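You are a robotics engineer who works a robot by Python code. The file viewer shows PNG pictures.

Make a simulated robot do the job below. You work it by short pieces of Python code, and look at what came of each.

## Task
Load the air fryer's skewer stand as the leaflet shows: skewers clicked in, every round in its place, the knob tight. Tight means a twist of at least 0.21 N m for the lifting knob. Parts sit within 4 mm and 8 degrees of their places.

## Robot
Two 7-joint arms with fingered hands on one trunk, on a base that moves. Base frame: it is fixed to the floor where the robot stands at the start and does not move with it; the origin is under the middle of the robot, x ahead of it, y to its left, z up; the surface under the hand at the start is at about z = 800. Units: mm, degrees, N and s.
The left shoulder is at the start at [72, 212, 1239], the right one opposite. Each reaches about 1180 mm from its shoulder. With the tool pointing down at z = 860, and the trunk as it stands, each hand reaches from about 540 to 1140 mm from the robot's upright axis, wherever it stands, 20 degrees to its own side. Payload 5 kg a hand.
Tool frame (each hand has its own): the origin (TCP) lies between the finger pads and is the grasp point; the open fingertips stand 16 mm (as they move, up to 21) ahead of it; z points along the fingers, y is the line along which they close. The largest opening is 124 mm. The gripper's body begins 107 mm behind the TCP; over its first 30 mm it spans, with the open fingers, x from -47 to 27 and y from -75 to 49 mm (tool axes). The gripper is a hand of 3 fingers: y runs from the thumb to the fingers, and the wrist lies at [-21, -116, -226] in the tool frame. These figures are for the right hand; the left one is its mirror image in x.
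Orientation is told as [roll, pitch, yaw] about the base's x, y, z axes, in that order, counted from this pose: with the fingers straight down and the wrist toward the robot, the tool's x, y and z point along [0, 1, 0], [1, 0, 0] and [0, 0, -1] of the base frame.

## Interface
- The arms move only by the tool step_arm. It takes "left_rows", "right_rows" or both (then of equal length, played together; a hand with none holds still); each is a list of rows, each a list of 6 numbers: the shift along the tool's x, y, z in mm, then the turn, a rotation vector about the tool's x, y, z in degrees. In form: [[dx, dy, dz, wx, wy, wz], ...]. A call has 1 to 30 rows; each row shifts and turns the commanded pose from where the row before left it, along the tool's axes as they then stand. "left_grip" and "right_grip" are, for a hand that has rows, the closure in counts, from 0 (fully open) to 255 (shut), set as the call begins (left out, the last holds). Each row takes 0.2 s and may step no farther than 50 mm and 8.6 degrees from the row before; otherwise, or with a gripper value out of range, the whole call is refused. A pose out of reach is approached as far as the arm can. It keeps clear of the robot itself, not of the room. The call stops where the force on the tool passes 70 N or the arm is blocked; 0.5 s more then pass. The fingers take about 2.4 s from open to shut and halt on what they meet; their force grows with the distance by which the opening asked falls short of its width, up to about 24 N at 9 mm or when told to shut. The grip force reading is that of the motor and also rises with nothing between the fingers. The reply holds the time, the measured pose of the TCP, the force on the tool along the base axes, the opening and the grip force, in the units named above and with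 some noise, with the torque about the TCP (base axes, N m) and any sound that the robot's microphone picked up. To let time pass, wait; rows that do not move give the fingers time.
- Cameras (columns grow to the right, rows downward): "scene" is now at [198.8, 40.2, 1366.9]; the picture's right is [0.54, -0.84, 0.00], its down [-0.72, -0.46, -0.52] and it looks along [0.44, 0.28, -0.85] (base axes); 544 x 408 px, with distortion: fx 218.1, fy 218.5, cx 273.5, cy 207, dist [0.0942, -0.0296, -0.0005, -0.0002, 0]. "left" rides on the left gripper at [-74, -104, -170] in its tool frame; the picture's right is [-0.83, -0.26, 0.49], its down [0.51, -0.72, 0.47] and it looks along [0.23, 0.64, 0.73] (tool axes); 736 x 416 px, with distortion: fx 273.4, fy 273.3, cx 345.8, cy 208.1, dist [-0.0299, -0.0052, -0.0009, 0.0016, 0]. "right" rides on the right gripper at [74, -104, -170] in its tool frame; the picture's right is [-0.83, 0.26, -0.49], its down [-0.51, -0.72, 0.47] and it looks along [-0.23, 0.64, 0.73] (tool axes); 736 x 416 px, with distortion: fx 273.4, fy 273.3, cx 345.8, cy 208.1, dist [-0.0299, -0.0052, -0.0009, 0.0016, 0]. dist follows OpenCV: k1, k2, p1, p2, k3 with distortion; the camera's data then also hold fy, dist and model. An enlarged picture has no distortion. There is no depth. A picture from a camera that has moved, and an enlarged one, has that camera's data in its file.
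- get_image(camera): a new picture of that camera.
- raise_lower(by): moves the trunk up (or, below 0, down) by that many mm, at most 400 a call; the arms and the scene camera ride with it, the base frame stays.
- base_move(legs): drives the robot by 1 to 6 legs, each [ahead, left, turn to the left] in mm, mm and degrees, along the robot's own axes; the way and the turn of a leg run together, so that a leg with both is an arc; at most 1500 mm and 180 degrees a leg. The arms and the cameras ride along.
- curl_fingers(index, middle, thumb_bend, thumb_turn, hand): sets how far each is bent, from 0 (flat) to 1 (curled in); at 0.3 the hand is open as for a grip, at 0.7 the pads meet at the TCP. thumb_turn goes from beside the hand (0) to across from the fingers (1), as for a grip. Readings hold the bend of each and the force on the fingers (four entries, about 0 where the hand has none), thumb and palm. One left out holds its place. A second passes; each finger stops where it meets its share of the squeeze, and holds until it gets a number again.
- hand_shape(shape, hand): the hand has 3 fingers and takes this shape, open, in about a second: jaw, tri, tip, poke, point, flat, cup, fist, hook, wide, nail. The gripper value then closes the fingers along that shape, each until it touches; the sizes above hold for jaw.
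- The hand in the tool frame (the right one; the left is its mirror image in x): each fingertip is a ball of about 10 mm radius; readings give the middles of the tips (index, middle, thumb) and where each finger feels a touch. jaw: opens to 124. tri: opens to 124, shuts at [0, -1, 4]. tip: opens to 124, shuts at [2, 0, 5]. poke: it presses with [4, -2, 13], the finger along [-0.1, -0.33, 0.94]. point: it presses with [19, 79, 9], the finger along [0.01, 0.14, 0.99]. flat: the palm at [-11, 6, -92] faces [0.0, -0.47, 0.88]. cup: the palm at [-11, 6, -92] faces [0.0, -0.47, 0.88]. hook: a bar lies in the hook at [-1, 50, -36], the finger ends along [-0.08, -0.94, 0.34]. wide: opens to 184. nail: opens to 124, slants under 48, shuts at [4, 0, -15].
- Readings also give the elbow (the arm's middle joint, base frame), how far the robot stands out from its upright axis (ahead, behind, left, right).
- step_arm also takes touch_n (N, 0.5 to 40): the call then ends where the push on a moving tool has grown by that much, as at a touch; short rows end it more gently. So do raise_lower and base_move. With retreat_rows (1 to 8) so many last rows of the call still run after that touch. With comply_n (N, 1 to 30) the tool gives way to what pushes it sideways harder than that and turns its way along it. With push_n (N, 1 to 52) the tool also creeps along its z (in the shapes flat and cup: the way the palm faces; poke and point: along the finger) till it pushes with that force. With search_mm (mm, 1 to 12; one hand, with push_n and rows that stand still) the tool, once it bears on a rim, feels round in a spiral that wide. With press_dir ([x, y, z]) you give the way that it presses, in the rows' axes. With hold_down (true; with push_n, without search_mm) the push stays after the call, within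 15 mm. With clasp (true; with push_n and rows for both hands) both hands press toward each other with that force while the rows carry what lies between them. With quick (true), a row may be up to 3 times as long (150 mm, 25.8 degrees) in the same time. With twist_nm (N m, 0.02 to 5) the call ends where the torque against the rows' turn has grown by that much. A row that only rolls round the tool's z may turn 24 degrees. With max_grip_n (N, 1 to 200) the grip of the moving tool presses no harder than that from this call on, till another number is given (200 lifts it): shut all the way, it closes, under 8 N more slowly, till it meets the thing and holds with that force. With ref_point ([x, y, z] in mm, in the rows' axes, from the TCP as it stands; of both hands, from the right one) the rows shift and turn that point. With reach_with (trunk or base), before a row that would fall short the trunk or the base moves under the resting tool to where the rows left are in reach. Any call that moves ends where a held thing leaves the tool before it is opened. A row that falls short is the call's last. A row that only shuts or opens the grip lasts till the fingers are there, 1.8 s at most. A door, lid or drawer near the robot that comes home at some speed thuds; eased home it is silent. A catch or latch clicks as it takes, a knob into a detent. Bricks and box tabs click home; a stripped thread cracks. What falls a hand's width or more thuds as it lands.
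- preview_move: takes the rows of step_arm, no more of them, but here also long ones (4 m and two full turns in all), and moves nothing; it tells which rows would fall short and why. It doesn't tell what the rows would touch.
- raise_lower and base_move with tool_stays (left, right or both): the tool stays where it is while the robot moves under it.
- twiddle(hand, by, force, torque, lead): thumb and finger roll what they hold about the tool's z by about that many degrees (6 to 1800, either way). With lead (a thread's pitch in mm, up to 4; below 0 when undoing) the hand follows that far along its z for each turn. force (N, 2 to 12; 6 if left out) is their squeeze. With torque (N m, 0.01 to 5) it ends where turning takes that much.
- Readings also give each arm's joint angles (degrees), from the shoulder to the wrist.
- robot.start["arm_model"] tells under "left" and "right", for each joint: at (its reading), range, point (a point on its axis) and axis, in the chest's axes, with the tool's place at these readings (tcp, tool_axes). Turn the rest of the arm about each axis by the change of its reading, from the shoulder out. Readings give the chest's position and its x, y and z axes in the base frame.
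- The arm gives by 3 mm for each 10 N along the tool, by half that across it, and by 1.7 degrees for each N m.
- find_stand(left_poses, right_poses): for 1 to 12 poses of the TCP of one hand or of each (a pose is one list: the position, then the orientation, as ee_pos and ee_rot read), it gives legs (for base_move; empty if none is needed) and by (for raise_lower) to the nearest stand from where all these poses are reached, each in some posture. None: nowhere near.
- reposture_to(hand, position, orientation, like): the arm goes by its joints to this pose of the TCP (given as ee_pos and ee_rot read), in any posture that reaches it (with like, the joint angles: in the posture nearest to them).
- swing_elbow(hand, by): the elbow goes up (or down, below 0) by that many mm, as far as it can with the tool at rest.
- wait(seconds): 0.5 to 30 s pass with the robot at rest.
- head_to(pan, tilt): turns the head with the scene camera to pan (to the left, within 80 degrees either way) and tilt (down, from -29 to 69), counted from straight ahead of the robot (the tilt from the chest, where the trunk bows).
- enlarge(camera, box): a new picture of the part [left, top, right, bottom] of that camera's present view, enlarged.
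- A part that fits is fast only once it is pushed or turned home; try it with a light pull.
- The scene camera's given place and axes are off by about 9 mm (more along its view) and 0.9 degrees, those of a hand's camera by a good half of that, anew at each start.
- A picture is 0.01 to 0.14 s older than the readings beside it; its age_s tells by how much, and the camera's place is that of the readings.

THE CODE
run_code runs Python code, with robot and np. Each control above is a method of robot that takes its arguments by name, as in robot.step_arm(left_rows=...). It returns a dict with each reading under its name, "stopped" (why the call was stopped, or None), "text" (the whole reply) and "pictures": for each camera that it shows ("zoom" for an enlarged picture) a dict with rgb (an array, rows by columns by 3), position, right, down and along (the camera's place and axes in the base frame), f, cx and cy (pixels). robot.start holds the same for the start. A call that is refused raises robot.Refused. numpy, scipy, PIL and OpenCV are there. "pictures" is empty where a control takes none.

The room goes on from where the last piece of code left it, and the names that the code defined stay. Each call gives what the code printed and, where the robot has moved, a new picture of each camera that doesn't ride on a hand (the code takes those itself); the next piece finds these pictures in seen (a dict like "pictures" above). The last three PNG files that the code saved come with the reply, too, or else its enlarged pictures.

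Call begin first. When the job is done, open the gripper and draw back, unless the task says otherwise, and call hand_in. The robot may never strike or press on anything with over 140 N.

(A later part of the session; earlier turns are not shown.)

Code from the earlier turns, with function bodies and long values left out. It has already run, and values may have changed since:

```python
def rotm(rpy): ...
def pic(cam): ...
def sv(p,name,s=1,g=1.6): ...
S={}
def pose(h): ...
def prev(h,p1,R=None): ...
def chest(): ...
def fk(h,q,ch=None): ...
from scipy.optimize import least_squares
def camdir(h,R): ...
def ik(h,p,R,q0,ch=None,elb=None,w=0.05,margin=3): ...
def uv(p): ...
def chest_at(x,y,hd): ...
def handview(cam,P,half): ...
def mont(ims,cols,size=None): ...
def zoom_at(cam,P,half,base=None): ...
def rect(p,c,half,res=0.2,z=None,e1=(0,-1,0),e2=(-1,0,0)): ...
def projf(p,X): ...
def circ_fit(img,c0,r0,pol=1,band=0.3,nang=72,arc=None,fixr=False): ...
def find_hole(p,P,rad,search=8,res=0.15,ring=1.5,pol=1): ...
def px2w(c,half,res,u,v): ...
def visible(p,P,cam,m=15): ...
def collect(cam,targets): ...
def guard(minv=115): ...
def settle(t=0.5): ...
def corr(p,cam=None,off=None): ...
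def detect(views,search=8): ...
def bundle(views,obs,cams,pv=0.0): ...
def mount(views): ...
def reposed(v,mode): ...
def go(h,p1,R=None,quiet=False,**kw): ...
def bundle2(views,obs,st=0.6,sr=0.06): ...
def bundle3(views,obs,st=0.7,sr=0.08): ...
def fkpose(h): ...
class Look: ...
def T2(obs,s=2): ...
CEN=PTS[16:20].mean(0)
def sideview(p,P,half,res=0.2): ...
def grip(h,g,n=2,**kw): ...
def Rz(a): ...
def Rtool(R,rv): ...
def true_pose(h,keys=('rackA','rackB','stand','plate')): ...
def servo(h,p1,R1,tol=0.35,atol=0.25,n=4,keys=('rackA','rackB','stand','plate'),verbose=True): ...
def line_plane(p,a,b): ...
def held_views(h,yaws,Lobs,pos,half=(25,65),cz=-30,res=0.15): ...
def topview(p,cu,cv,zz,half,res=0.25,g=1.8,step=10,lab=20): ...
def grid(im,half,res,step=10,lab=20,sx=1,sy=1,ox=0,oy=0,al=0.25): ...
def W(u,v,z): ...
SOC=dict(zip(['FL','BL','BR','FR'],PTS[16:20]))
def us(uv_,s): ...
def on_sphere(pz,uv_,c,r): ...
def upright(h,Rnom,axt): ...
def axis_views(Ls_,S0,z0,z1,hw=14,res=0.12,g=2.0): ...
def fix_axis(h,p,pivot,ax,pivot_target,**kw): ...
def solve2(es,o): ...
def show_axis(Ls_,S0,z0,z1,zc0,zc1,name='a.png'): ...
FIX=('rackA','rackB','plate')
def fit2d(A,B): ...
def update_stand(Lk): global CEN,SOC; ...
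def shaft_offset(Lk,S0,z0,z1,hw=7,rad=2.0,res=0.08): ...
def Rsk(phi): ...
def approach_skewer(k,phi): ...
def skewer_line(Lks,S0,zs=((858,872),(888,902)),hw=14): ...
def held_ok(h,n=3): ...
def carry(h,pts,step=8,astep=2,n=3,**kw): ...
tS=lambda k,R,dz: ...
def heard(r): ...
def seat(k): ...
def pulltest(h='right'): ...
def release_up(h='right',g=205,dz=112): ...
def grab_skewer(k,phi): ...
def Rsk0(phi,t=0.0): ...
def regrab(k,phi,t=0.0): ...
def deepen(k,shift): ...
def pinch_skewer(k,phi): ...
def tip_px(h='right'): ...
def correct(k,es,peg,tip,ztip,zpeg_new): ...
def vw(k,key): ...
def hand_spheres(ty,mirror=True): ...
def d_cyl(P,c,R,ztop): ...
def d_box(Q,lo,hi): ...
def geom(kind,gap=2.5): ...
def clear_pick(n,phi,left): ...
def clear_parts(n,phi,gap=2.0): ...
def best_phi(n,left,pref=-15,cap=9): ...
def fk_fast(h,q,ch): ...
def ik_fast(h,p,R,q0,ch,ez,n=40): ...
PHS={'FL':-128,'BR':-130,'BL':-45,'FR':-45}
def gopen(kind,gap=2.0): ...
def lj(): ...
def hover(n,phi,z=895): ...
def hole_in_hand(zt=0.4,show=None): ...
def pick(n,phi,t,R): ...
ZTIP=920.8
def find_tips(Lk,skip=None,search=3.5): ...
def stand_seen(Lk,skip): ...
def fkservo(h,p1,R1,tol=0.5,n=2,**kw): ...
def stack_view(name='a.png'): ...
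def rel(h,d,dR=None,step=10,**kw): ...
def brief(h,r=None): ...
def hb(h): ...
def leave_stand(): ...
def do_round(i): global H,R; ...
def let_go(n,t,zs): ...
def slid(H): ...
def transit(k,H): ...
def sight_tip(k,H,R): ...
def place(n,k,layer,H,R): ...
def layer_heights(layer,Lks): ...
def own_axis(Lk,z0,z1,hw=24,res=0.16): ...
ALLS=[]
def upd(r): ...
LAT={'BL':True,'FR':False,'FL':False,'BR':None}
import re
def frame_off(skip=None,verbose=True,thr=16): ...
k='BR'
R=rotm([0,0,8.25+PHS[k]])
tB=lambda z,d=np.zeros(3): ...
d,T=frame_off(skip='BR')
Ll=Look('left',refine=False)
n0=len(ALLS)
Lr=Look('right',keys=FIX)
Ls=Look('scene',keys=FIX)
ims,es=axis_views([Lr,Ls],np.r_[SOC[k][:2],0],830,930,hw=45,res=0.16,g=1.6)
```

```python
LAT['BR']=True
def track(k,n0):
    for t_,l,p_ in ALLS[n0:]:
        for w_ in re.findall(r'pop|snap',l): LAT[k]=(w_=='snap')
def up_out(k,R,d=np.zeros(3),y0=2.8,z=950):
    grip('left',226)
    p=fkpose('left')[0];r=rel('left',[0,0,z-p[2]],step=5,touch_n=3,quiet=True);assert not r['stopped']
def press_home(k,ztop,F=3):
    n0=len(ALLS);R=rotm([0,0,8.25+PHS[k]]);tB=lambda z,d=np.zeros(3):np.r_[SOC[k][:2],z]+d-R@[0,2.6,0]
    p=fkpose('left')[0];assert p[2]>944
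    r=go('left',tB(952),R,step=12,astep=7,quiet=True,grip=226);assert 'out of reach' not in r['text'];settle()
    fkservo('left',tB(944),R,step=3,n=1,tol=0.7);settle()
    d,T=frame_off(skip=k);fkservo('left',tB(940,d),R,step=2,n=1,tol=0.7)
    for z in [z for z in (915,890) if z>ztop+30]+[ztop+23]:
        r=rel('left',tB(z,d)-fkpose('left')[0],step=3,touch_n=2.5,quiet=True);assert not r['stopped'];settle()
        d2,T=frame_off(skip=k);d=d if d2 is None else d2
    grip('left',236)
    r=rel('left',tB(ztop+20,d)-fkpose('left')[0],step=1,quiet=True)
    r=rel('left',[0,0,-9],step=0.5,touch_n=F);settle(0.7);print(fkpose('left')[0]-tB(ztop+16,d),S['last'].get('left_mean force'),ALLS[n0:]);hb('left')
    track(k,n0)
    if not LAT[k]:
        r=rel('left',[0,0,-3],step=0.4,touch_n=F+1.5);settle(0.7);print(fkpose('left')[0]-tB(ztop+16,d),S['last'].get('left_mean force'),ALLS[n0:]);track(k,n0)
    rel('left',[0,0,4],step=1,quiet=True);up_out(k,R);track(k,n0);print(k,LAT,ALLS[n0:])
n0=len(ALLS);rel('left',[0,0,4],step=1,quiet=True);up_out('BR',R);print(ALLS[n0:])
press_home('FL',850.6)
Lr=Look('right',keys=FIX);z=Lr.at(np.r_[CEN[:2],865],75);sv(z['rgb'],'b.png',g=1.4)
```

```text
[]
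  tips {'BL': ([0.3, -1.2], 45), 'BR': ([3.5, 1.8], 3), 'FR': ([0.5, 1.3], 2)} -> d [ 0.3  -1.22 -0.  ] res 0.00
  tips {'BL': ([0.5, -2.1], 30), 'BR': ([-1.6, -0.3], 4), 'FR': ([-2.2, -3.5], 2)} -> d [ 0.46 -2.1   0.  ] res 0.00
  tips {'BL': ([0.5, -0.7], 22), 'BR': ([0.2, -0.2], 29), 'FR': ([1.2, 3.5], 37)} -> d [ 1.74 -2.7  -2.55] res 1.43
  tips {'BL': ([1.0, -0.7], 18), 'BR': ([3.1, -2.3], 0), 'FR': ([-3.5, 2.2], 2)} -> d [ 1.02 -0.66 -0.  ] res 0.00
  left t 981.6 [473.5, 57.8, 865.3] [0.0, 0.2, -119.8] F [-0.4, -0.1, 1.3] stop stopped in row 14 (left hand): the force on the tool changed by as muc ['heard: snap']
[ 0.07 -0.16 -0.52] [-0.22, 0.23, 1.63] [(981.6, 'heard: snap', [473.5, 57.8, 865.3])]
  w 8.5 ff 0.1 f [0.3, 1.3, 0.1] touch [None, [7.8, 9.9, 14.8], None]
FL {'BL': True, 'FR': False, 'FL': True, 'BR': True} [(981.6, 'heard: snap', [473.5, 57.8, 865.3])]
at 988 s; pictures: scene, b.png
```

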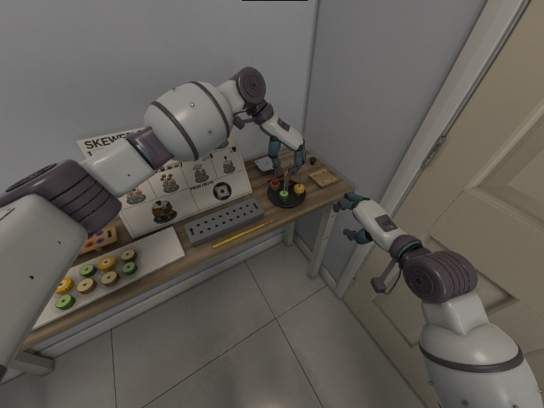

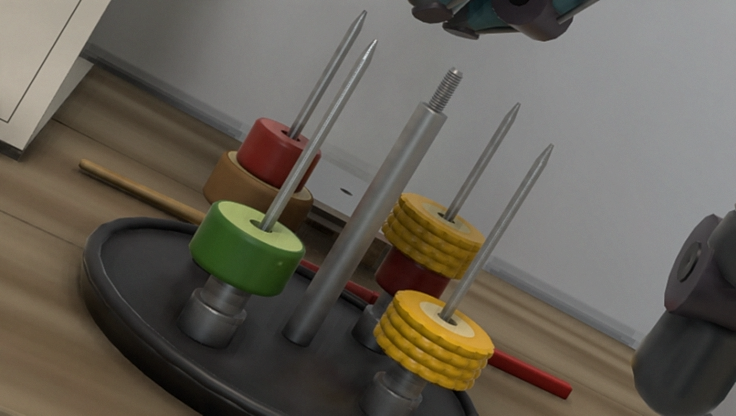

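```python
import itertools
def frame_off(skip=None,verbose=True,thr=16,prior=np.zeros(3)):
    Lk=Look('left',refine=False);T=find_tips(Lk,skip=skip);cam=Lk.full['position']
    allob=[(np.r_[SOC[m][:2],ZTIP],T[m][0]) for m in T if T[m][1]>thr and np.abs((T[m][0]-np.r_[SOC[m][:2],ZTIP])[:2]).max()<3.35]
    best=None
    for n in range(len(allob),0,-1):
        for ob in itertools.combinations(allob,n):
            def f(d):
                out=[]
                for P,X in ob:
                    u=(X-cam)/np.linalg.norm(X-cam);v=P+d-cam;out+=list((v-(v@u)*u)/0.25)
                return np.r_[out,d[2]/0.8,(d-prior)[:2]/3]
            o=least_squares(f,np.zeros(3));res=np.abs(o.fun[:-3]).max()*0.25
            if res<0.55 and abs(o.x[2])<2.2 and (best is None or o.cost<best[0].cost): best=(o,res,n)
        if best: break
    if verbose: print('  tips',{m:((T[m][0]-np.r_[SOC[m][:2],ZTIP])[:2].round(1).tolist(),round(float(T[m][1]))) for m in T},'->',None if best is None else (best[0].x.round(2),best[2]))
    return (None if best is None else best[0].x),T
press_home('FR',850.6)
Lr=Look('right',keys=FIX);z=Lr.at(np.r_[CEN[:2],865],75);sv(z['rgb'],'b.png',g=1.4);sv(pic('left')['rgb'],'a.png',1.5,1.5)
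```

```text
tips {'FL': ([1.5, -0.2], 52), 'BL': ([1.8, -0.0], 31), 'BR': ([0.4, 1.9], 0)} -> (array([ 1.41, -0.2 ,  0.3 ]), 2)
  tips {'FL': ([2.0, -0.7], 42), 'BL': ([2.1, -0.5], 21), 'BR': ([-2.5, 0.1], 1)} -> (array([ 1.9 , -0.63,  0.12]), 2)
  tips {'FL': ([3.5, -0.5], 34), 'BL': ([3.5, -0.3], 14), 'BR': ([-3.5, -3.5], 6)} -> None
  tips {'FL': ([2.6, -0.3], 29), 'BL': ([1.2, -0.5], 16), 'BR': ([-2.9, 3.1], 1)} -> (array([ 2.99,  0.09, -0.86]), 2)
  left t 1006.4 [479.3, -6.3, 866.8] [0.0, 0.1, -37.2] F [0.1, -0.7, 1.5] stop stopped in row 9 (left hand): the force on the tool changed by as much ['heard: snap']
[-0.83 -0.54  2.71] [0.0, 0.27, 1.32] [(1006.4, 'heard: snap', [479.3, -6.3, 866.8])]
  w 9.9 ff 0.2 f [0.6, 0.1, 0.3] touch [[-7.6, 15.9, 16.0], None, None]
FR {'BL': True, 'FR': True, 'FL': True, 'BR': True} [(1006.4, 'heard: snap', [479.3, -6.3, 866.8])]
at 1012 s; pictures: scene, b.png, a.png
```

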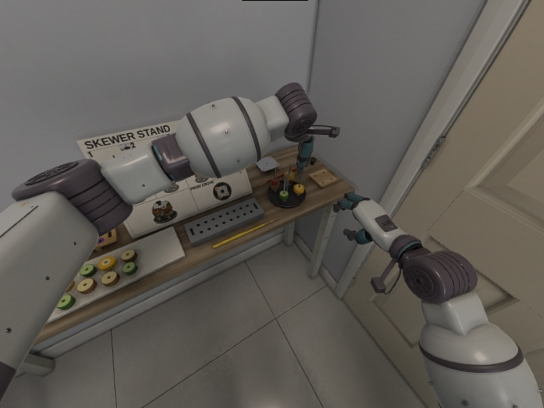

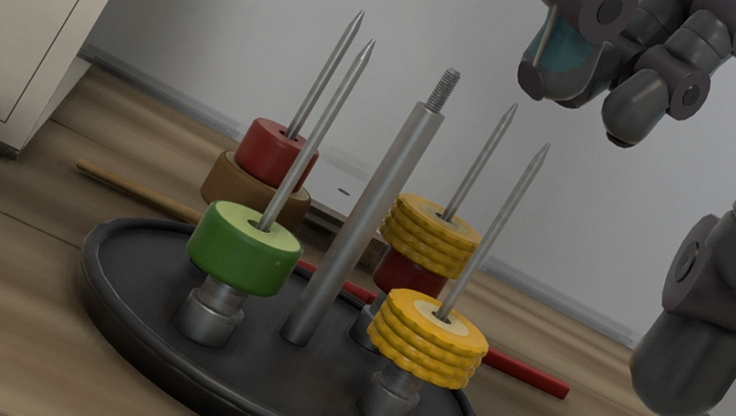

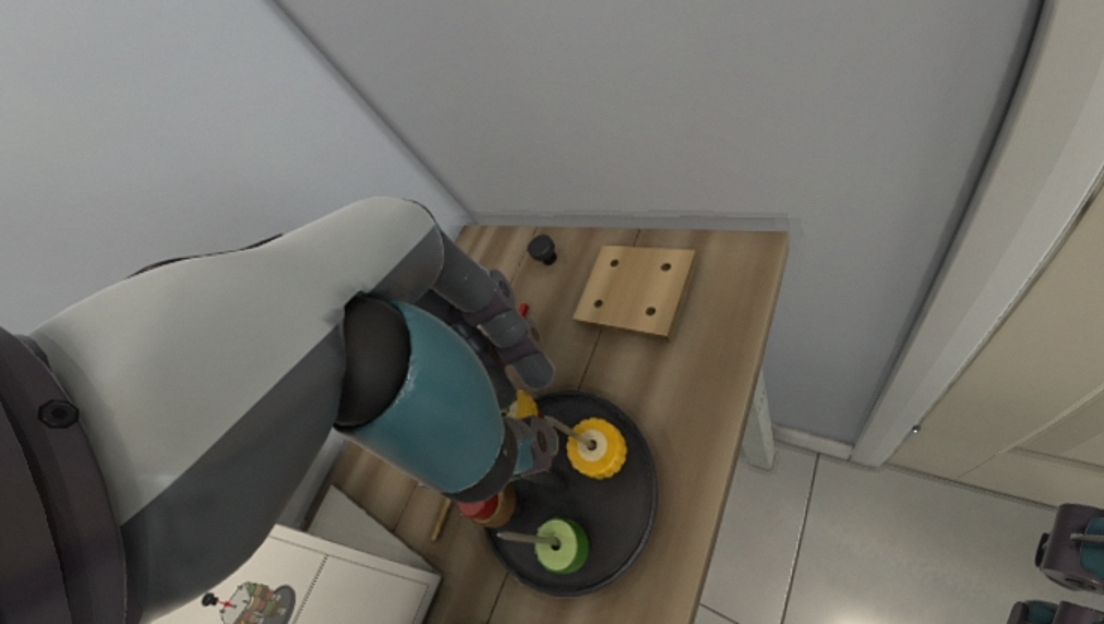

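```python
def place(n,k,layer,H,R,sight=True):
    n0=len(ALLS)
    d=np.zeros(3)
    if sight:
        settle();d1,T=frame_off();assert d1 is not None;d=d1
    H2,dz,q=slid(H);print('  hole',H2,'slide %.1f'%dz,round(q,2));assert q>0.6 and dz<5
    t=lambda z:np.r_[SOC[k][:2],z]+d-R@[H2[0],H2[1],0]
    zs=832.6+18*(layer+1)+H2[2];zh=920.8+18+H2[2]
    def look():
        nonlocal d
        settle();d2,T=frame_off(skip=k,verbose=False,prior=d)
        if d2 is not None: d=d2
        p=fkpose('left')[0];e=t(0)-p;print('   z %.1f d'%(p[2]-d[2]),None if d2 is None else d2.round(1),'err',e[:2].round(1),[a[1][7:] for a in ALLS[n0:]]);return e[:2]
    rel('left',t(zh+7)-fkpose('left')[0],step=7,quiet=True);settle()
    fkservo('left',t(zh+5),R,step=3,n=1,tol=0.7)
    for j,z in enumerate([3,2,1.5]):
        e=look()
        if np.abs(e).max()<0.6: break
        rel('left',t(zh+z)-fkpose('left')[0],step=1.5,quiet=True)
    else: e=look()
    assert np.abs(e).max()<1.4
    zlist=[z for z in (zh-4,zh-12,zh-28,zh-46,zh-64) if z>zs+8]+[zs+3]
    for z in zlist:
        p,_=fkpose('left');r=rel('left',t(z)-p,step=1.8 if z>zh-15 else 3,touch_n=2.5,quiet=True)
        e=look()
        if r['stopped']:
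            p,_=fkpose('left');F=S['last'].get('left_mean force');print('  stop at',p-t(z),F)
            if p[2]<zs+5: break
            assert abs(F[2])<1.5,'blocked'
            r=rel('left',t(z)-fkpose('left')[0],step=1.5,touch_n=3,quiet=True);assert not r['stopped']
        elif np.abs(e).max()>0.9 and z>zs+4: rel('left',np.r_[e,-1],step=1,quiet=True)
    track(k,n0)
    p,_=fkpose('left');r=rel('left',t(zs-(0.6 if LAT[k] else 3))-p,step=0.6,touch_n=2 if LAT[k] else 3,quiet=True);settle();track(k,n0)
    for j in range(2):
        if LAT[k]: break
        e=look();r=rel('left',np.r_[e,-2.5],step=0.7,touch_n=3.5,quiet=True);settle();track(k,n0)
    p,_=fkpose('left');print('  seated',p-t(zs),S['last'].get('left_mean force'));assert p[2]<t(zs)[2]+2.5
    let_go(n,t,zs);track(k,n0);print('  ',ALLS[n0:],LAT)
def let_go(n,t,zs):
    grip('left',gopen(n[0],3.0)[0],max_grip_n=200);settle();assert not held_ok('left',2)
    p=fkpose('left')[0];r=rel('left',[0,0,8],step=2,quiet=True)
    r=rel('left',t(957)-fkpose('left')[0],step=5,touch_n=3,quiet=True);assert not r['stopped']
def see():
    Lr=Look('right',keys=FIX);z=Lr.at(np.r_[CEN[:2],865],75);sv(z['rgb'],'b.png',g=1.4)
do_round(6);see()
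```

```text
===== 6 b1 -> FL layer 1
  joints [79.4, 86.3, -68.3, 123.0, 67.8, -42.5, 18.7] elbow [-181. 1271.  410.]
  servo err [ 0.09 -0.11 -0.33] [ 0.15 -0.29  0.13] n 10
  at [-0.67  0.33  0.98]
  w 36.8 ff 0.1 f [0.1, 0.1, 0.0] touch None
  at [-0.72  0.25  0.1 ]
  w 27.9 ff 6.2 f [3.3, 2.0, 4.8] touch [[-9.9, 17.2, 5.5], [8.7, 15.4, 4.5], [0.0, -16.0, 3.0]]
  w 27.2 ff 5.9 f [3.4, 2.1, 5.4] touch [[-9.8, 16.0, 5.0], [8.4, 16.3, 4.3], [-0.3, -16.8, 4.2]]
  H [0.1  1.98 0.7 ] 0.9722222222222222
  slide 0.0  slide 0.0  slide 0.0
  joints [102.0, 14.8, -69.3, 64.2, 100.6, -78.0, -58.3] elbow [ 10. 749. 327.]
  tips {'FL': ([0.8, -1.2], 35), 'BL': ([0.9, -1.4], 39), 'BR': ([-2.5, -1.8], 2), 'FR': ([3.5, -3.5], 7)} -> (array([ 0.84, -1.21,  0.17]), 2)
  hole [0.16 1.93 0.7 ] slide 0.0 0.99
   z 945.5 d [-0.2 -0.5 -0.1] err [-1.1  1.2] []
   z 942.6 d [-0.2  0.1 -0. ] err [-1.6  0.3] []
   z 941.1 d [-0.6  0.4 -0. ] err [0.4 0.9] []
   z 940.8 d [-0.3  1.  -0. ] err [0.1 0. ] []
   z 937.1 d [-0.1 -0.3  0.1] err [ 1.2 -0.9] []
   z 926.8 d [-0.1  0.6 -0. ] err [-0.3  2.1] []
   z 911.9 d [ 0.1  0.8 -0. ] err [ 0.2 -0.7] ['pop']
   z 894.7 d [ 0.4 -0.2  0.3] err [ 0.7 -1.9] ['pop']
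   z 870.7 d None err [-0.9 -0.2] ['pop']
   z 868.3 d None err [0.7 1.6] ['pop']
  left t 1066.0 [472.7, 58.0, 868.3] [-0.1, 0.1, -119.6] F [-0.6, 0.3, 1.8] stop stopped in row 5 (left hand): the force on the tool changed by as much 
   z 868.0 d [-0.2  0.2 -0.1] err [-0.2  0.6] ['pop']
  seated [-0.27 -0.4  -0.7 ] [0.65, -0.29, 4.12]
   [(1055.5, 'heard: pop', [471.5, 58.7, 911.1])] {'BL': True, 'FR': True, 'FL': False, 'BR': True}
  sounds ['heard: pop']
at 1076 s; pictures: scene, b.png
```

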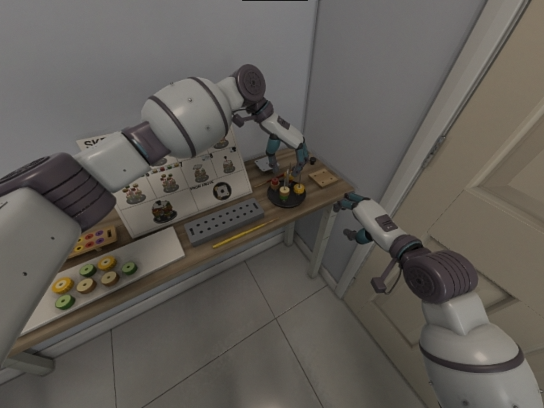

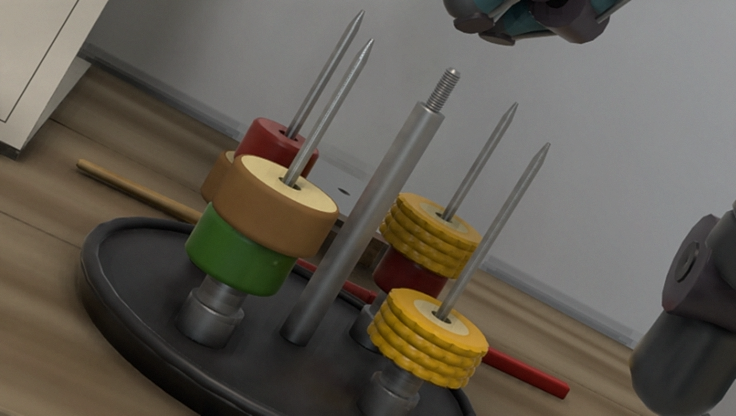

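```python
press_home('FL',868.6);see()
```

```text
tips {'BL': ([-0.0, -0.4], 41), 'BR': ([1.3, 3.5], 3), 'FR': ([-1.1, 1.3], 2)} -> (array([-0.03, -0.41,  0.02]), 1)
  tips {'BL': ([0.1, -1.7], 33), 'BR': ([0.5, -1.6], 14), 'FR': ([-3.5, -3.5], 2)} -> (array([ 0.02, -1.63,  0.08]), 1)
  tips {'BL': ([0.9, -2.5], 22), 'BR': ([0.9, -2.7], 28), 'FR': ([2.4, -1.3], 40)} -> (array([ 0.79, -2.31,  0.25]), 2)
  left t 1090.3 [470.9, 57.4, 882.9] [-0.1, 0.1, -119.6] F [0.2, -1.0, 1.1] stop stopped in row 12 (left hand): the force on the tool changed by as muc ['heard: snap']
[-1.15 -0.22 -0.18] [0.24, -0.03, 0.89] [(1090.3, 'heard: snap', [470.9, 57.4, 882.9])]
  w 9.6 ff 0.1 f [0.3, 0.2, 0.0] touch [[-6.2, 16.5, 16.1], None, None]
FL {'BL': True, 'FR': True, 'FL': True, 'BR': True} [(1090.3, 'heard: snap', [470.9, 57.4, 882.9])]
at 1096 s; pictures: scene, b.png
```

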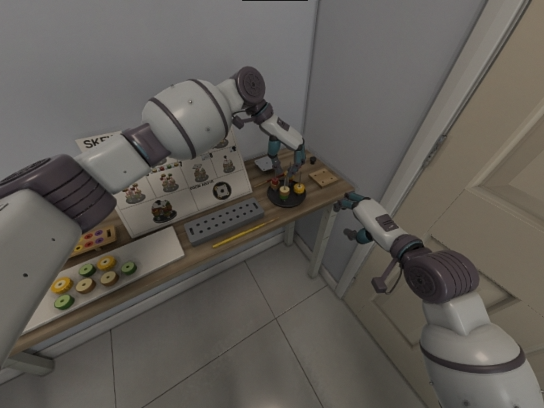

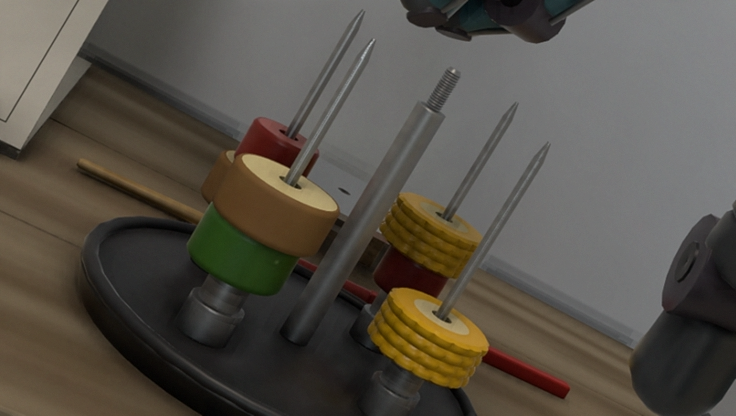

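```python
def place(n,k,layer,H,R,sight=True,gain=0.7):
    n0=len(ALLS)
    d=np.zeros(3)
    if sight:
        settle();d1,T=frame_off();assert d1 is not None;d=d1
    H2,dz,q=slid(H);print('  hole',H2,'slide %.1f'%dz,round(q,2));assert q>0.6 and dz<5
    t=lambda z:np.r_[SOC[k][:2],z]+d-R@[H2[0],H2[1],0]
    zs=832.6+18*(layer+1)+H2[2];zh=920.8+18+H2[2]
    def look():
        nonlocal d
        settle();d2,T=frame_off(skip=k,verbose=False,prior=d)
        if d2 is not None: d=d2
        p=fkpose('left')[0];e=t(0)-p;print('   z %.1f d'%(p[2]-d[2]),None if d2 is None else d2.round(1),'err',e[:2].round(1),[a[1][7:] for a in ALLS[n0:]])
        return (e[:2] if d2 is not None else 0.4*e[:2]),p[2]-d[2]
    rel('left',t(zh+22)-fkpose('left')[0],step=7,quiet=True);rel('left',[0,0,-7],step=2.5,quiet=True)
    e,z=look()
    rel('left',np.r_[e*0.85,zh+8-z],step=2,quiet=True);e,z=look()
    rel('left',np.r_[e*gain,zh+2-z],step=2,quiet=True);e,z=look()
    assert np.abs(e).max()<2.0
    zlist=[z for z in (zh-4,zh-12,zh-24,zh-38,zh-52) if z>zs+7]+[zs+2.5]
    for z1 in zlist:
        r=rel('left',np.r_[e*(gain if np.abs(e).max()>0.5 else 0),z1-z],step=1.8 if z1>zh-15 else 2.5,touch_n=2.5,quiet=True)
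        e,z=look()
        if r['stopped']:
            F=S['last'].get('left_mean force');print('  stop at',z,F)
            if z<zs+5: break
            assert abs(F[2])<1.5,'blocked'
    if z>zs+0.3: r=rel('left',[0,0,zs-0.3-z],step=0.6,touch_n=2,quiet=True)
    settle();track(k,n0)
    p,_=fkpose('left');print('  seated',p-t(zs),S['last'].get('left_mean force'));assert p[2]<t(zs)[2]+3.5
    let_go(n,t,zs);track(k,n0);print('  ',ALLS[n0:],LAT)
do_round(7);see()
```

```text
===== 7 g2 -> FR layer 1
  joints [76.9, 84.9, -68.0, 136.6, 38.3, -66.6, 74.5] elbow [-175. 1266.  398.]
  servo err [-0.42  0.81  0.79] [ 0.1  -0.05  0.06] n 12
  servo err [ 0.16 -0.51  0.77] [ 0.1  -0.06  0.07] n 12
  servo err [-0.36  0.77 -0.26] [ 0.11 -0.05  0.07] n 12
  servo err [ 0.51  0.21 -0.24] [-0.35  0.12  0.07] n 12
  at [-0.3   0.18  0.01]
  w 30.4 ff 0.0 f [0.0, 0.0, 0.0] touch None
  w 21.3 ff 6.3 f [3.3, 2.1, 5.8] touch [[-8.3, 16.4, 5.5], [7.8, 13.8, 5.4], [-1.0, -12.0, 4.0]]
  w 20.5 ff 6.1 f [3.4, 2.4, 4.9] touch [[-8.9, 15.3, 5.3], [6.9, 13.7, 4.4], [-1.1, -13.3, 4.0]]
  H [-0.52  2.23  0.61] 0.9166666666666666
  slide 0.0  slide 0.0  slide 0.0
  joints [100.1, 18.7, -73.3, 90.2, 45.7, -75.5, 49.4] elbow [ 15. 784. 308.]
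  tips {'FL': ([0.3, -0.7], 39), 'BL': ([3.5, -2.7], 1), 'BR': ([0.6, -0.7], 34), 'FR': ([0.4, -0.7], 38)} -> (array([ 0.32, -0.7 ,  0.17]), 3)
  hole [-0.23  2.25  0.61] slide 0.0 0.9
   z 956.1 d [ 1.  -0.4  0. ] err [-0.9  1. ] []
   z 947.9 d [ 1.3 -1.   0.3] err [0.3 0.2] []
   z 940.7 d [ 1.6 -0.4  0. ] err [-0.1 -0.3] []
   z 934.9 d [ 1.5 -0.1 -0.1] err [-0.8 -0.4] []
   z 927.4 d [ 1.9 -0.   0.1] err [-0.1 -0.4] []
   z 916.7 d [ 2.1 -0.3  0.2] err [ 1.1 -0.4] []
   z 900.9 d [ 0.9 -0.7 -0.2] err [-0.1  0. ] []
   z 887.2 d [ 1.4 -1.2  0.1] err [0.  0.1] []
   z 871.2 d [ 1.3 -0.9 -0. ] err [-0.3 -0.1] []
  seated [-0.38  1.15 -0.96] [-0.29, -0.28, -0.11]
   [] {'BL': True, 'FR': True, 'FL': True, 'BR': True}
  sounds []
at 1154 s; pictures: scene, b.png
```

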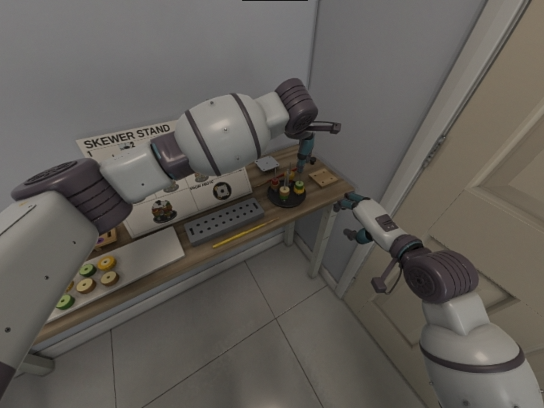

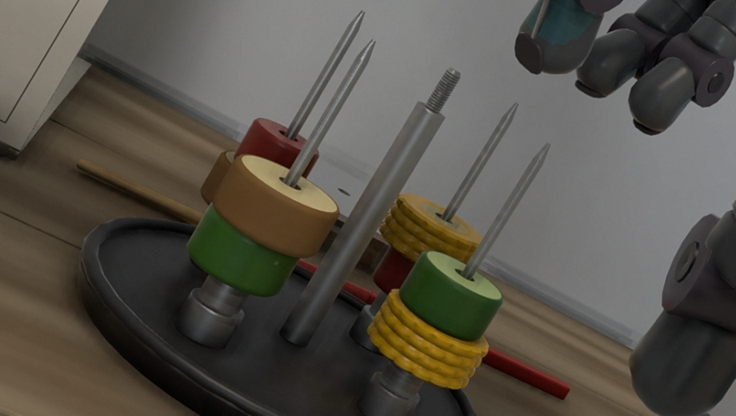

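```python
do_round(8);see()
```

```text
===== 8 b2 -> BR layer 2
  joints [77.5, 95.4, -69.7, 127.0, 80.9, -35.5, -0.3] elbow [-232. 1300.  453.]
  servo err [-0.15 -0.11  0.94] [ 0.28 -0.38 -0.16] n 9
  servo err [ 0.59 -0.63  0.73] [-0.02  0.26  0.34] n 9
  servo err [-0.1  -0.25 -0.4 ] [-0.19 -0.22 -0.17] n 9
  at [ 0.51 -0.73  0.37]
  w 35.7 ff 0.0 f [0.0, 0.0, 0.0] touch None
  w 27.5 ff 6.4 f [2.9, 2.6, 4.9] touch [[-8.1, 19.4, 5.1], [7.1, 18.5, 5.4], [-0.2, -15.1, 3.7]]
  w 27.5 ff 5.9 f [2.8, 2.6, 5.0] touch [[-7.0, 19.5, 4.5], [6.9, 18.5, 5.8], [-0.1, -15.1, 4.7]]
  H [0.24 2.44 0.97] 0.9583333333333334
  slide 0.2  slide 3.6  slide 3.6
  joints [108.5, -2.7, -69.5, 26.9, 103.5, -83.4, -78.6] elbow [-38. 612. 379.]
  tips {'FL': ([0.6, 0.6], 48), 'BL': ([0.4, 0.7], 68), 'BR': ([0.5, 1.2], 28), 'FR': ([0.8, 1.0], 35)} -> (array([ 0.37,  0.6 , -0.69]), 4)
  hole [0.23 2.45 4.58] slide 3.6 0.97
   z 958.3 d [ 0.5  0.1 -0.5] err [ 0.2 -0.5] []
   z 950.7 d [ 0.6 -0.3 -0.2] err [ 0.2 -0.6] []
   z 946.9 d [ 1.  -0.1 -0.1] err [ 0.2 -0.3] []
   z 938.9 d [-0.2 -1.   0. ] err [ 0.2 -1.2] []
   z 931.2 d [ 0.1 -0.2 -0.4] err [-0.4  0.4] []
   z 920.2 d [ 0.8 -0.5  0.1] err [0.4 0.3] []
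   z 904.7 d [ 1.  -0.5  0.2] err [-0.3  0.2] []
   z 893.5 d [ 0.7  0.1 -0.3] err [-0.4  0.5] []
  seated [-0.64 -0.63  0.19] [-0.13, 0.04, -0.06]
   [] {'BL': True, 'FR': True, 'FL': True, 'BR': True}
  sounds []
at 1210 s; pictures: scene, b.png
```

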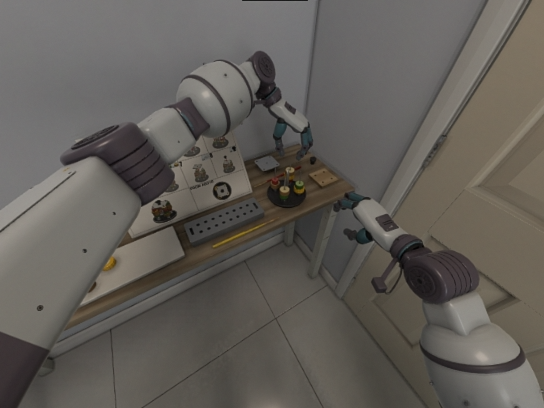

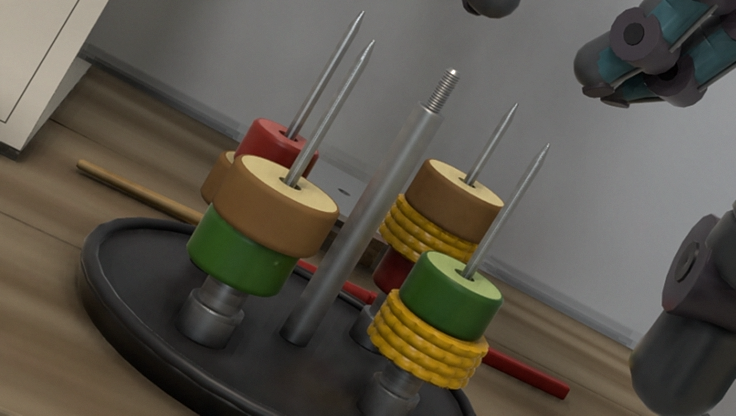

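```python
def transit(k,H):
    R=rotm([0,0,8.25+PHS[k]]);c=np.r_[SOC[k][:2],958]-R@[H[0],H[1],0]+R[:,0]*32
    p0,Ra=pose('left');ph0=S['left_ee_rot'][2]-8.25
    mid=rotm([0,0,8.25+np.clip((ph0+PHS[k])/2,-90,-25)])
    for w in [(W(85,min(uv(p0)[1],760)-40,930),rotm([0,0,8.25+np.clip(ph0,-50,-10)])),(W(90,470,958),mid),(c,R)]:
        assert carry('left',[w],step=17,astep=4)
        Hs,dz,q=slid(H);print('  slide %.1f'%dz,end='')
    print();lj()
    return None,R
do_round(9);see()
```

```text
===== 9 c2 -> FL layer 2
  joints [81.6, 89.3, -72.7, 130.1, 42.3, -57.6, 68.0] elbow [-196. 1282.  425.]
  servo err [ 0.62 -0.69  0.94] [-0.15  0.22  0.08] n 8
  servo err [-0.22 -0.12 -0.13] [0.32 0.04 0.08] n 8
  at [-0.34 -0.45 -0.1 ]
  w 41.1 ff 0.0 f [0.0, 0.1, 0.0] touch None
  w 31.7 ff 5.9 f [2.7, 2.7, 4.9] touch [[-10.6, 16.6, 5.5], [8.1, 17.3, 3.2], [-2.2, -18.4, 3.8]]
  w 31.9 ff 6.6 f [2.7, 2.2, 4.5] touch [[-10.0, 17.0, 4.8], [8.0, 17.5, 4.1], [-1.8, -17.8, 2.9]]
  H [0.02 1.75 0.5 ] 1.0
  slide 0.0  slide 0.1  slide 0.1
  joints [102.5, 14.7, -69.2, 64.6, 100.5, -78.6, -57.6] elbow [ 17. 751. 331.]
  tips {'FL': ([-0.1, -0.3], 36), 'BL': ([-0.5, -0.5], 41), 'BR': ([3.5, 0.2], 1), 'FR': ([0.7, -0.3], 8)} -> (array([-0.26, -0.6 , -0.44]), 2)
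  hole [-0.01  1.77  0.63] slide 0.1 1.0
   z 957.7 d [ 0.6 -0.3  0. ] err [ 0.8 -3.1] []
   z 946.2 d [ 0.3  0.3 -0. ] err [-0.4 -0.2] []
   z 942.1 d [ 0.1 -0.4  0. ] err [-0.3  0.2] []
   z 934.7 d [ 0.2 -0.3  0. ] err [0.2 0.1] []
   z 927.6 d [-0.1 -1.   0. ] err [-0.4 -0.1] []
   z 914.3 d [-0.6 -0.3 -0. ] err [-0.5  0.4] []
   z 902.3 d [-0.1  0.3 -0. ] err [0.  0.1] []
   z 889.6 d [ 0.7 -0.  -0.2] err [ 0.8 -0.7] ['pop']
  seated [0.07 0.82 0.63] [-0.07, -0.09, -0.06]
   [(1255.9, 'heard: pop', [471.6, 58.3, 888.7])] {'BL': True, 'FR': True, 'FL': False, 'BR': True}
  sounds ['heard: pop']
at 1264 s; pictures: scene, b.png
```

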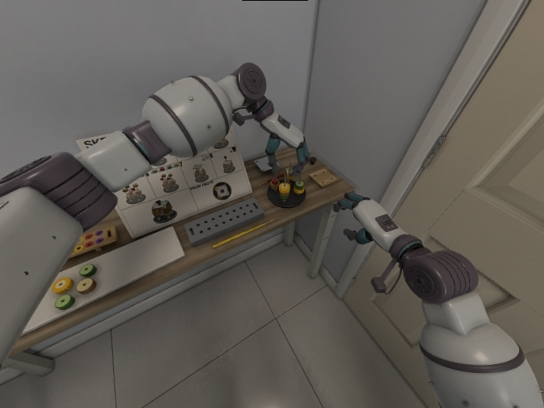

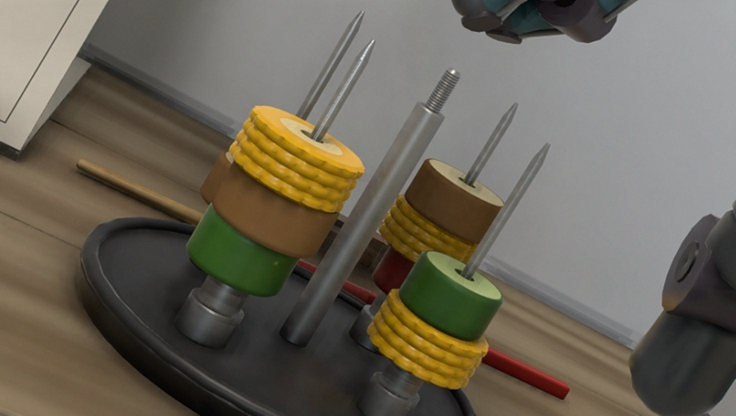

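```python
press_home('FL',886.6)
if all(LAT.values()): do_round(10)
see()
```

```text
tips {'BL': ([0.1, -1.5], 39), 'BR': ([3.5, 3.5], 2), 'FR': ([0.6, 1.6], 2)} -> (array([ 0.03, -1.49,  0.06]), 1)
  tips {'BL': ([0.6, -2.4], 32), 'BR': ([1.3, -2.3], 7), 'FR': ([-2.6, -3.5], 2)} -> (array([ 0.55, -2.3 ,  0.13]), 1)
  left t 1278.3 [472.4, 58.7, 902.5] [0.2, -0.1, -119.8] F [0.3, -0.3, 1.6] stop stopped in row 16 (left hand): the force on the tool changed by as muc ['heard: snap']
[-0.58  0.9  -1.66] [-0.09, -0.36, 1.06] [(1278.3, 'heard: snap', [472.4, 58.7, 902.5]), (1279.0, 'heard: pop', [471.7, 59.1, 901.6])]
  w 11.8 ff 0.0 f [0.0, 0.5, 0.1] touch [None, [15.1, 10.6, 15.5], None]
  left t 1280.9 [471.2, 58.9, 901.8] [0.2, 0.0, -119.8] F [0.0, -0.9, 0.4] stop stopped in row 7 (left hand): the force on the tool changed by as much 
[-0.75  1.01 -2.13] [-0.35, 0.1, 0.96] [(1278.3, 'heard: snap', [472.4, 58.7, 902.5]), (1279.0, 'heard: pop', [471.7, 59.1, 901.6])]
FL {'BL': True, 'FR': True, 'FL': False, 'BR': True} [(1278.3, 'heard: snap', [472.4, 58.7, 902.5]), (1279.0, 'heard: pop', [471.7, 59.1, 901.6])]
at 1286 s; pictures: scene, b.png
```

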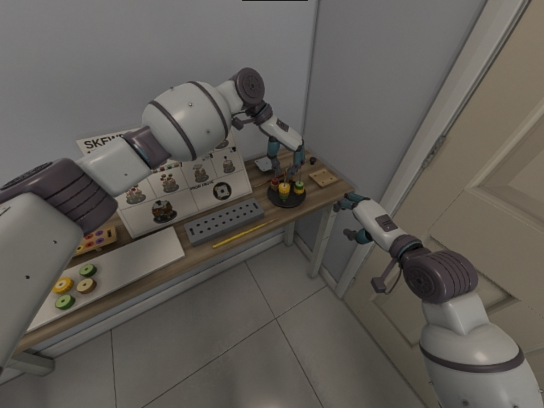

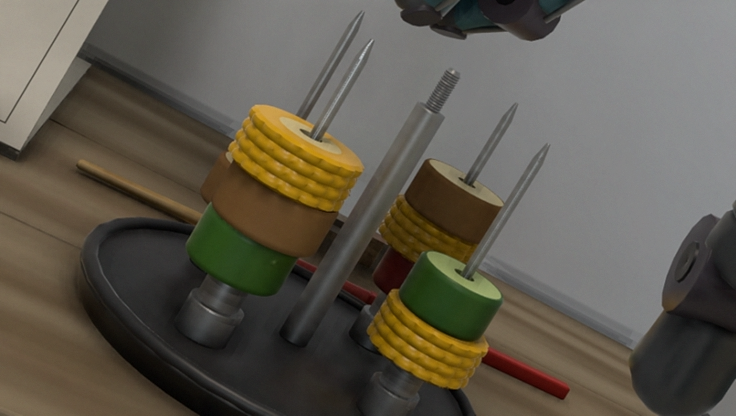

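```python
def tap(h,depth,F,step=0.5):
    n=min(int(np.ceil(depth/step)),28)
    return upd(robot.step_arm(**{h+'_rows':[[0,0,step,0,0,0]]*n+[[0,0,-2,0,0,0]]*2},touch_n=F,retreat_rows=2))
def press_home(k,ztop,F=2.3,g=240):
    n0=len(ALLS);R=rotm([0,0,8.25+PHS[k]]);tB=lambda z,d=np.zeros(3):np.r_[SOC[k][:2],z]+d-R@[0,2.6,0]
    p=fkpose('left')[0];assert p[2]>944
    r=go('left',tB(958),R,step=12,astep=7,quiet=True,grip=226);assert 'out of reach' not in r['text']
    rel('left',[0,0,-8],step=3,quiet=True);settle()
    d,T=frame_off(skip=k);d=np.zeros(3) if d is None else d
    for z in [z for z in (941,920,895) if z>ztop+32]+[ztop+26]:
        v=tB(z,d)-fkpose('left')[0];v[:2]*=0.75
        r=rel('left',v,step=3,touch_n=2.5,quiet=True);assert not r['stopped'];settle()
        d2,T=frame_off(skip=k,prior=d,verbose=False);d=d if d2 is None else d2;print('   err',(tB(z,d)-fkpose('left')[0]).round(1))
    grip('left',g)
    v=tB(ztop+20,d)-fkpose('left')[0];v[:2]*=0.75;r=rel('left',v,step=1.5,quiet=True)
    for j in range(3):
        r=tap('left',9,F+0.6*j);settle(0.7);print('  tap',(r['stopped'] or '')[:25],fkpose('left')[0]-tB(ztop+16,d),ALLS[n0:]);track(k,n0)
        if LAT[k]: break
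    rel('left',[0,0,3],step=1,quiet=True);up_out(k,R);track(k,n0);print(k,LAT,ALLS[n0:])
press_home('FL',886.6);see()
```

```text
tips {'BL': ([-0.7, -1.9], 47), 'BR': ([3.5, 3.1], 2), 'FR': ([0.7, -3.5], 1)} -> (array([-0.76, -1.89,  0.06]), 1)
   err [ 0.1 -0.2  0.4]
   err [0.4 0.5 0.3]
   err [-0.7 -0.2  0.4]
  tap  [1.31 1.08 1.84] [(1299.8, 'heard: snap', [472.8, 57.9, 903.8])]
FL {'BL': True, 'FR': True, 'FL': True, 'BR': True} [(1299.8, 'heard: snap', [472.8, 57.9, 903.8])]
at 1304 s; pictures: scene, b.png
```

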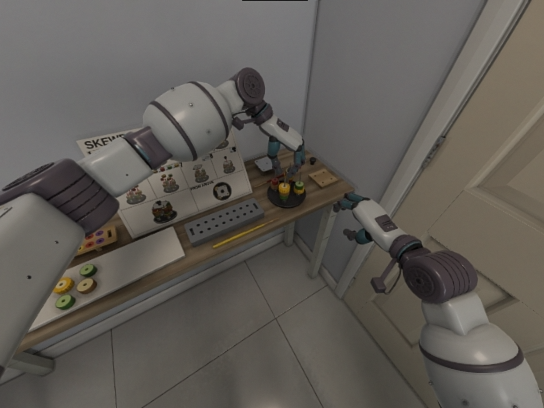

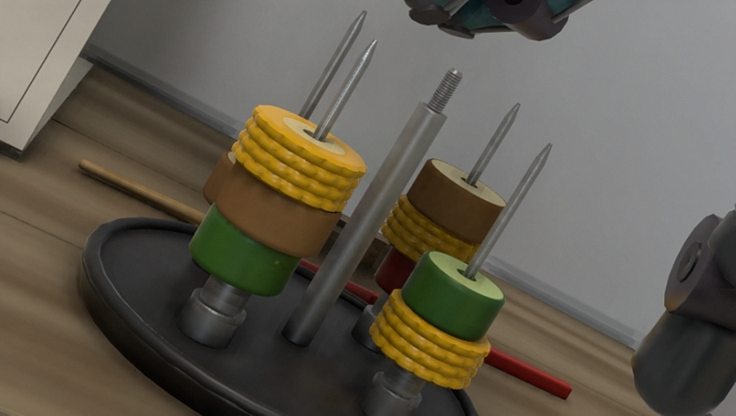

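```python
do_round(10);see()
```

```text
===== 10 r3 -> FR layer 2
  joints [76.8, 111.0, -78.7, 119.3, 63.8, -26.7, 38.0] elbow [-333. 1328.  533.]
  servo err [-0.38  0.17 -1.08] [-0.06 -0.12 -0.15] n 5
  servo err [0.23 0.14 0.56] [-0.09 -0.06  0.34] n 5
  at [0.02 0.22 0.55]
  w 26.3 ff 0.1 f [0.1, 0.0, 0.0] touch None
  w 17.7 ff 5.5 f [3.0, 2.7, 5.1] touch [[-7.2, 12.6, 4.3], [6.3, 11.3, 3.5], [-0.2, -9.2, 2.6]]
  w 17.7 ff 6.1 f [3.0, 2.6, 5.1] touch [[-6.9, 13.2, 4.8], [5.9, 12.4, 4.3], [0.3, -8.8, 3.9]]
  H [-0.45  3.26  1.15] 1.0
  slide 0.0  slide 0.4  slide 0.3
  joints [101.5, 18.9, -75.3, 89.9, 47.5, -74.4, 49.4] elbow [ 21. 785. 319.]
  tips {'FL': ([2.0, -0.2], 38), 'BL': ([-1.8, 0.1], 0), 'BR': ([2.5, -0.1], 31), 'FR': ([2.1, -0.2], 42)} -> (array([ 1.98, -0.14,  0.32]), 3)
  hole [-0.38  3.2   1.4 ] slide 0.2 0.89
   z 956.7 d [ 1.2 -0.1 -0. ] err [ 1.2 -1.4] []
   z 948.0 d [ 0.8 -0.5 -0. ] err [ 0.3 -1.1] []
   z 942.9 d [2.  0.5 0.1] err [-1.2 -0.5] []
   z 936.5 d [ 1.1 -0.9  0. ] err [-0.5  0.4] []
   z 927.2 d [ 0.7 -0.7 -0.2] err [-0.   1.1] []
   z 916.3 d [ 0.6 -0.7 -0.1] err [ 0.2 -0. ] ['pop']
   z 902.3 d [ 0.8 -0.9 -0.3] err [ 0.5 -0.7] ['pop']
   z 890.5 d [ 0.6 -1.5 -0.2] err [-0.   0.9] ['pop']
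  seated [ 0.44 -0.49 -0.03] [-0.06, -0.03, -0.2]
   [(1351.3, 'heard: pop', [478.3, -5.9, 915.3])] {'BL': True, 'FR': False, 'FL': True, 'BR': True}
  sounds ['heard: pop']
at 1364 s; pictures: scene, b.png
```

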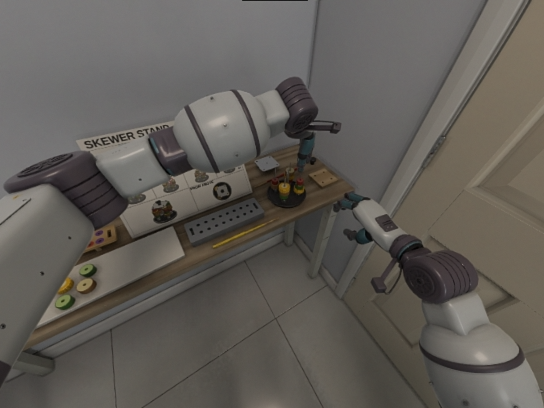

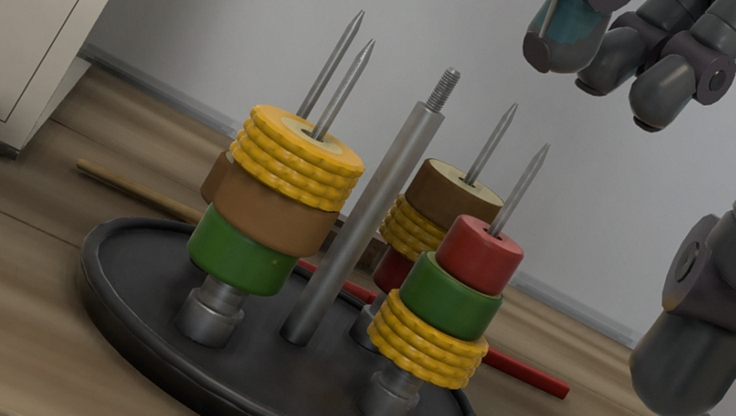

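```python
press_home('FR',886.6,g=244);see()
```

```text
tips {'FL': ([0.9, -0.4], 36), 'BL': ([3.5, 0.1], 16), 'BR': ([0.5, 0.2], 1)} -> (array([ 0.92, -0.43,  0.03]), 1)
   err [ 0.4 -0.8 -0.2]
   err [0.2 0.2 0.3]
   err [-0.4 -0.   0.3]
  tap  [ 0.02 -0.23  1.62] [(1378.4, 'heard: snap', [478.1, -7.5, 904.0])]
FR {'BL': True, 'FR': True, 'FL': True, 'BR': True} [(1378.4, 'heard: snap', [478.1, -7.5, 904.0])]
at 1383 s; pictures: scene, b.png
```

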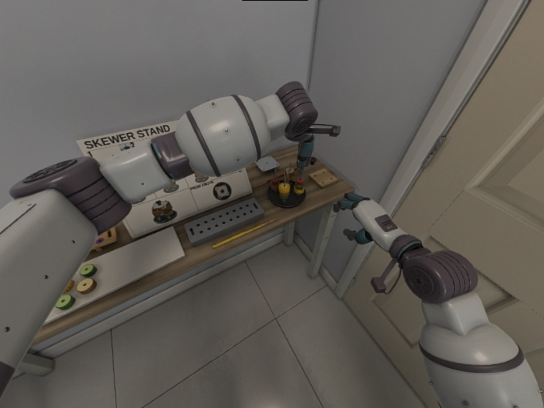

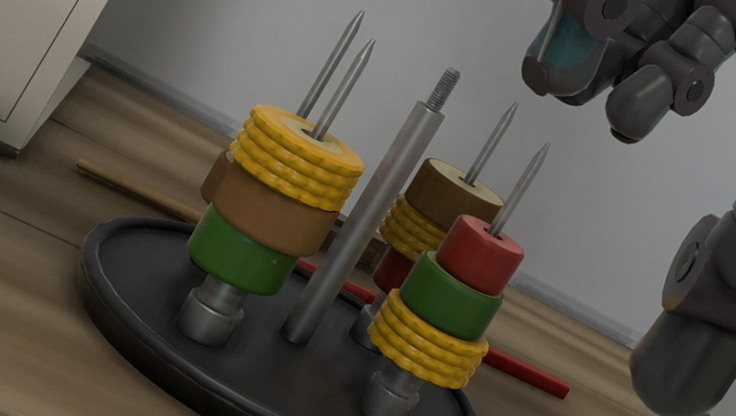

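```python
do_round(11);see()
```

```text
===== 11 g3 -> BL layer 2
  joints [79.3, 78.9, -67.8, 128.2, 42.6, -99.9, 116.6] elbow [-145. 1238.  377.]
left no landmarks
left no landmarks
  servo err [-1.13  0.17 -0.83] [ 0.23  0.31 -0.01] n 0
left no landmarks
  servo err [ 0.38 -0.49 -0.17] [-0.51  0.03 -0.05] n 0
left no landmarks
  servo err [-0.6   0.74 -0.03] [-0.02 -0.18 -0.05] n 0
left no landmarks
  servo err [-0.25 -0.35  0.64] [ 0.17  0.26 -0.07] n 0
  at [-0.51  0.98  0.26]
  w 31.5 ff 0.1 f [0.0, 0.0, 0.0] touch None
  w 24.3 ff 4.5 f [2.0, 0.9, 2.6] touch [[-10.1, 15.3, 4.5], [7.8, 13.0, 3.7], [-2.2, -12.9, 3.2]]
  w 24.8 ff 3.8 f [2.4, 0.8, 3.1] touch [[-10.2, 15.2, 4.7], [9.0, 13.2, 4.3], [-2.1, -12.8, 3.0]]
  H [-2.19  2.43  0.86] 0.6388888888888888
  slide 0.4  slide 0.4  slide 0.4
  joints [101.1, 26.5, -73.3, 90.2, 50.9, -70.8, 42.7] elbow [ 25. 850. 324.]
  tips {'FL': ([2.0, -1.5], 43), 'BL': ([2.1, -1.2], 42), 'BR': ([2.4, -1.5], 28), 'FR': ([2.1, -1.7], 30)} -> (array([ 1.95, -1.28,  0.5 ]), 4)
  hole [-2.04  2.33  1.27] slide 0.4 0.82
   z 955.2 d [ 2.  -1.2  0.2] err [-0.5 -0.8] []
   z 947.3 d [ 2.  -0.7  0.1] err [0.2 0.2] []
   z 942.7 d [ 1.6 -1.9  0.4] err [0.4 0.3] []
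   z 935.5 d [ 1.1 -1.4  0. ] err [0.1 0.4] []
   z 927.2 d [ 0.9 -1.7 -0. ] err [-0.4  0.6] []
   z 916.2 d [ 1.1 -1.7 -0. ] err [0.6 0.3] []
   z 902.9 d [ 1.9 -1.   0.2] err [ 0.5 -0.2] []
   z 890.1 d [ 0.9 -1.6 -0.1] err [-0.3  0.3] []
  seated [ 1.22  1.16 -0.5 ] [-0.12, -0.3, -0.15]
   [] {'BL': True, 'FR': True, 'FL': True, 'BR': True}
  sounds []
at 1441 s; pictures: scene, b.png
```

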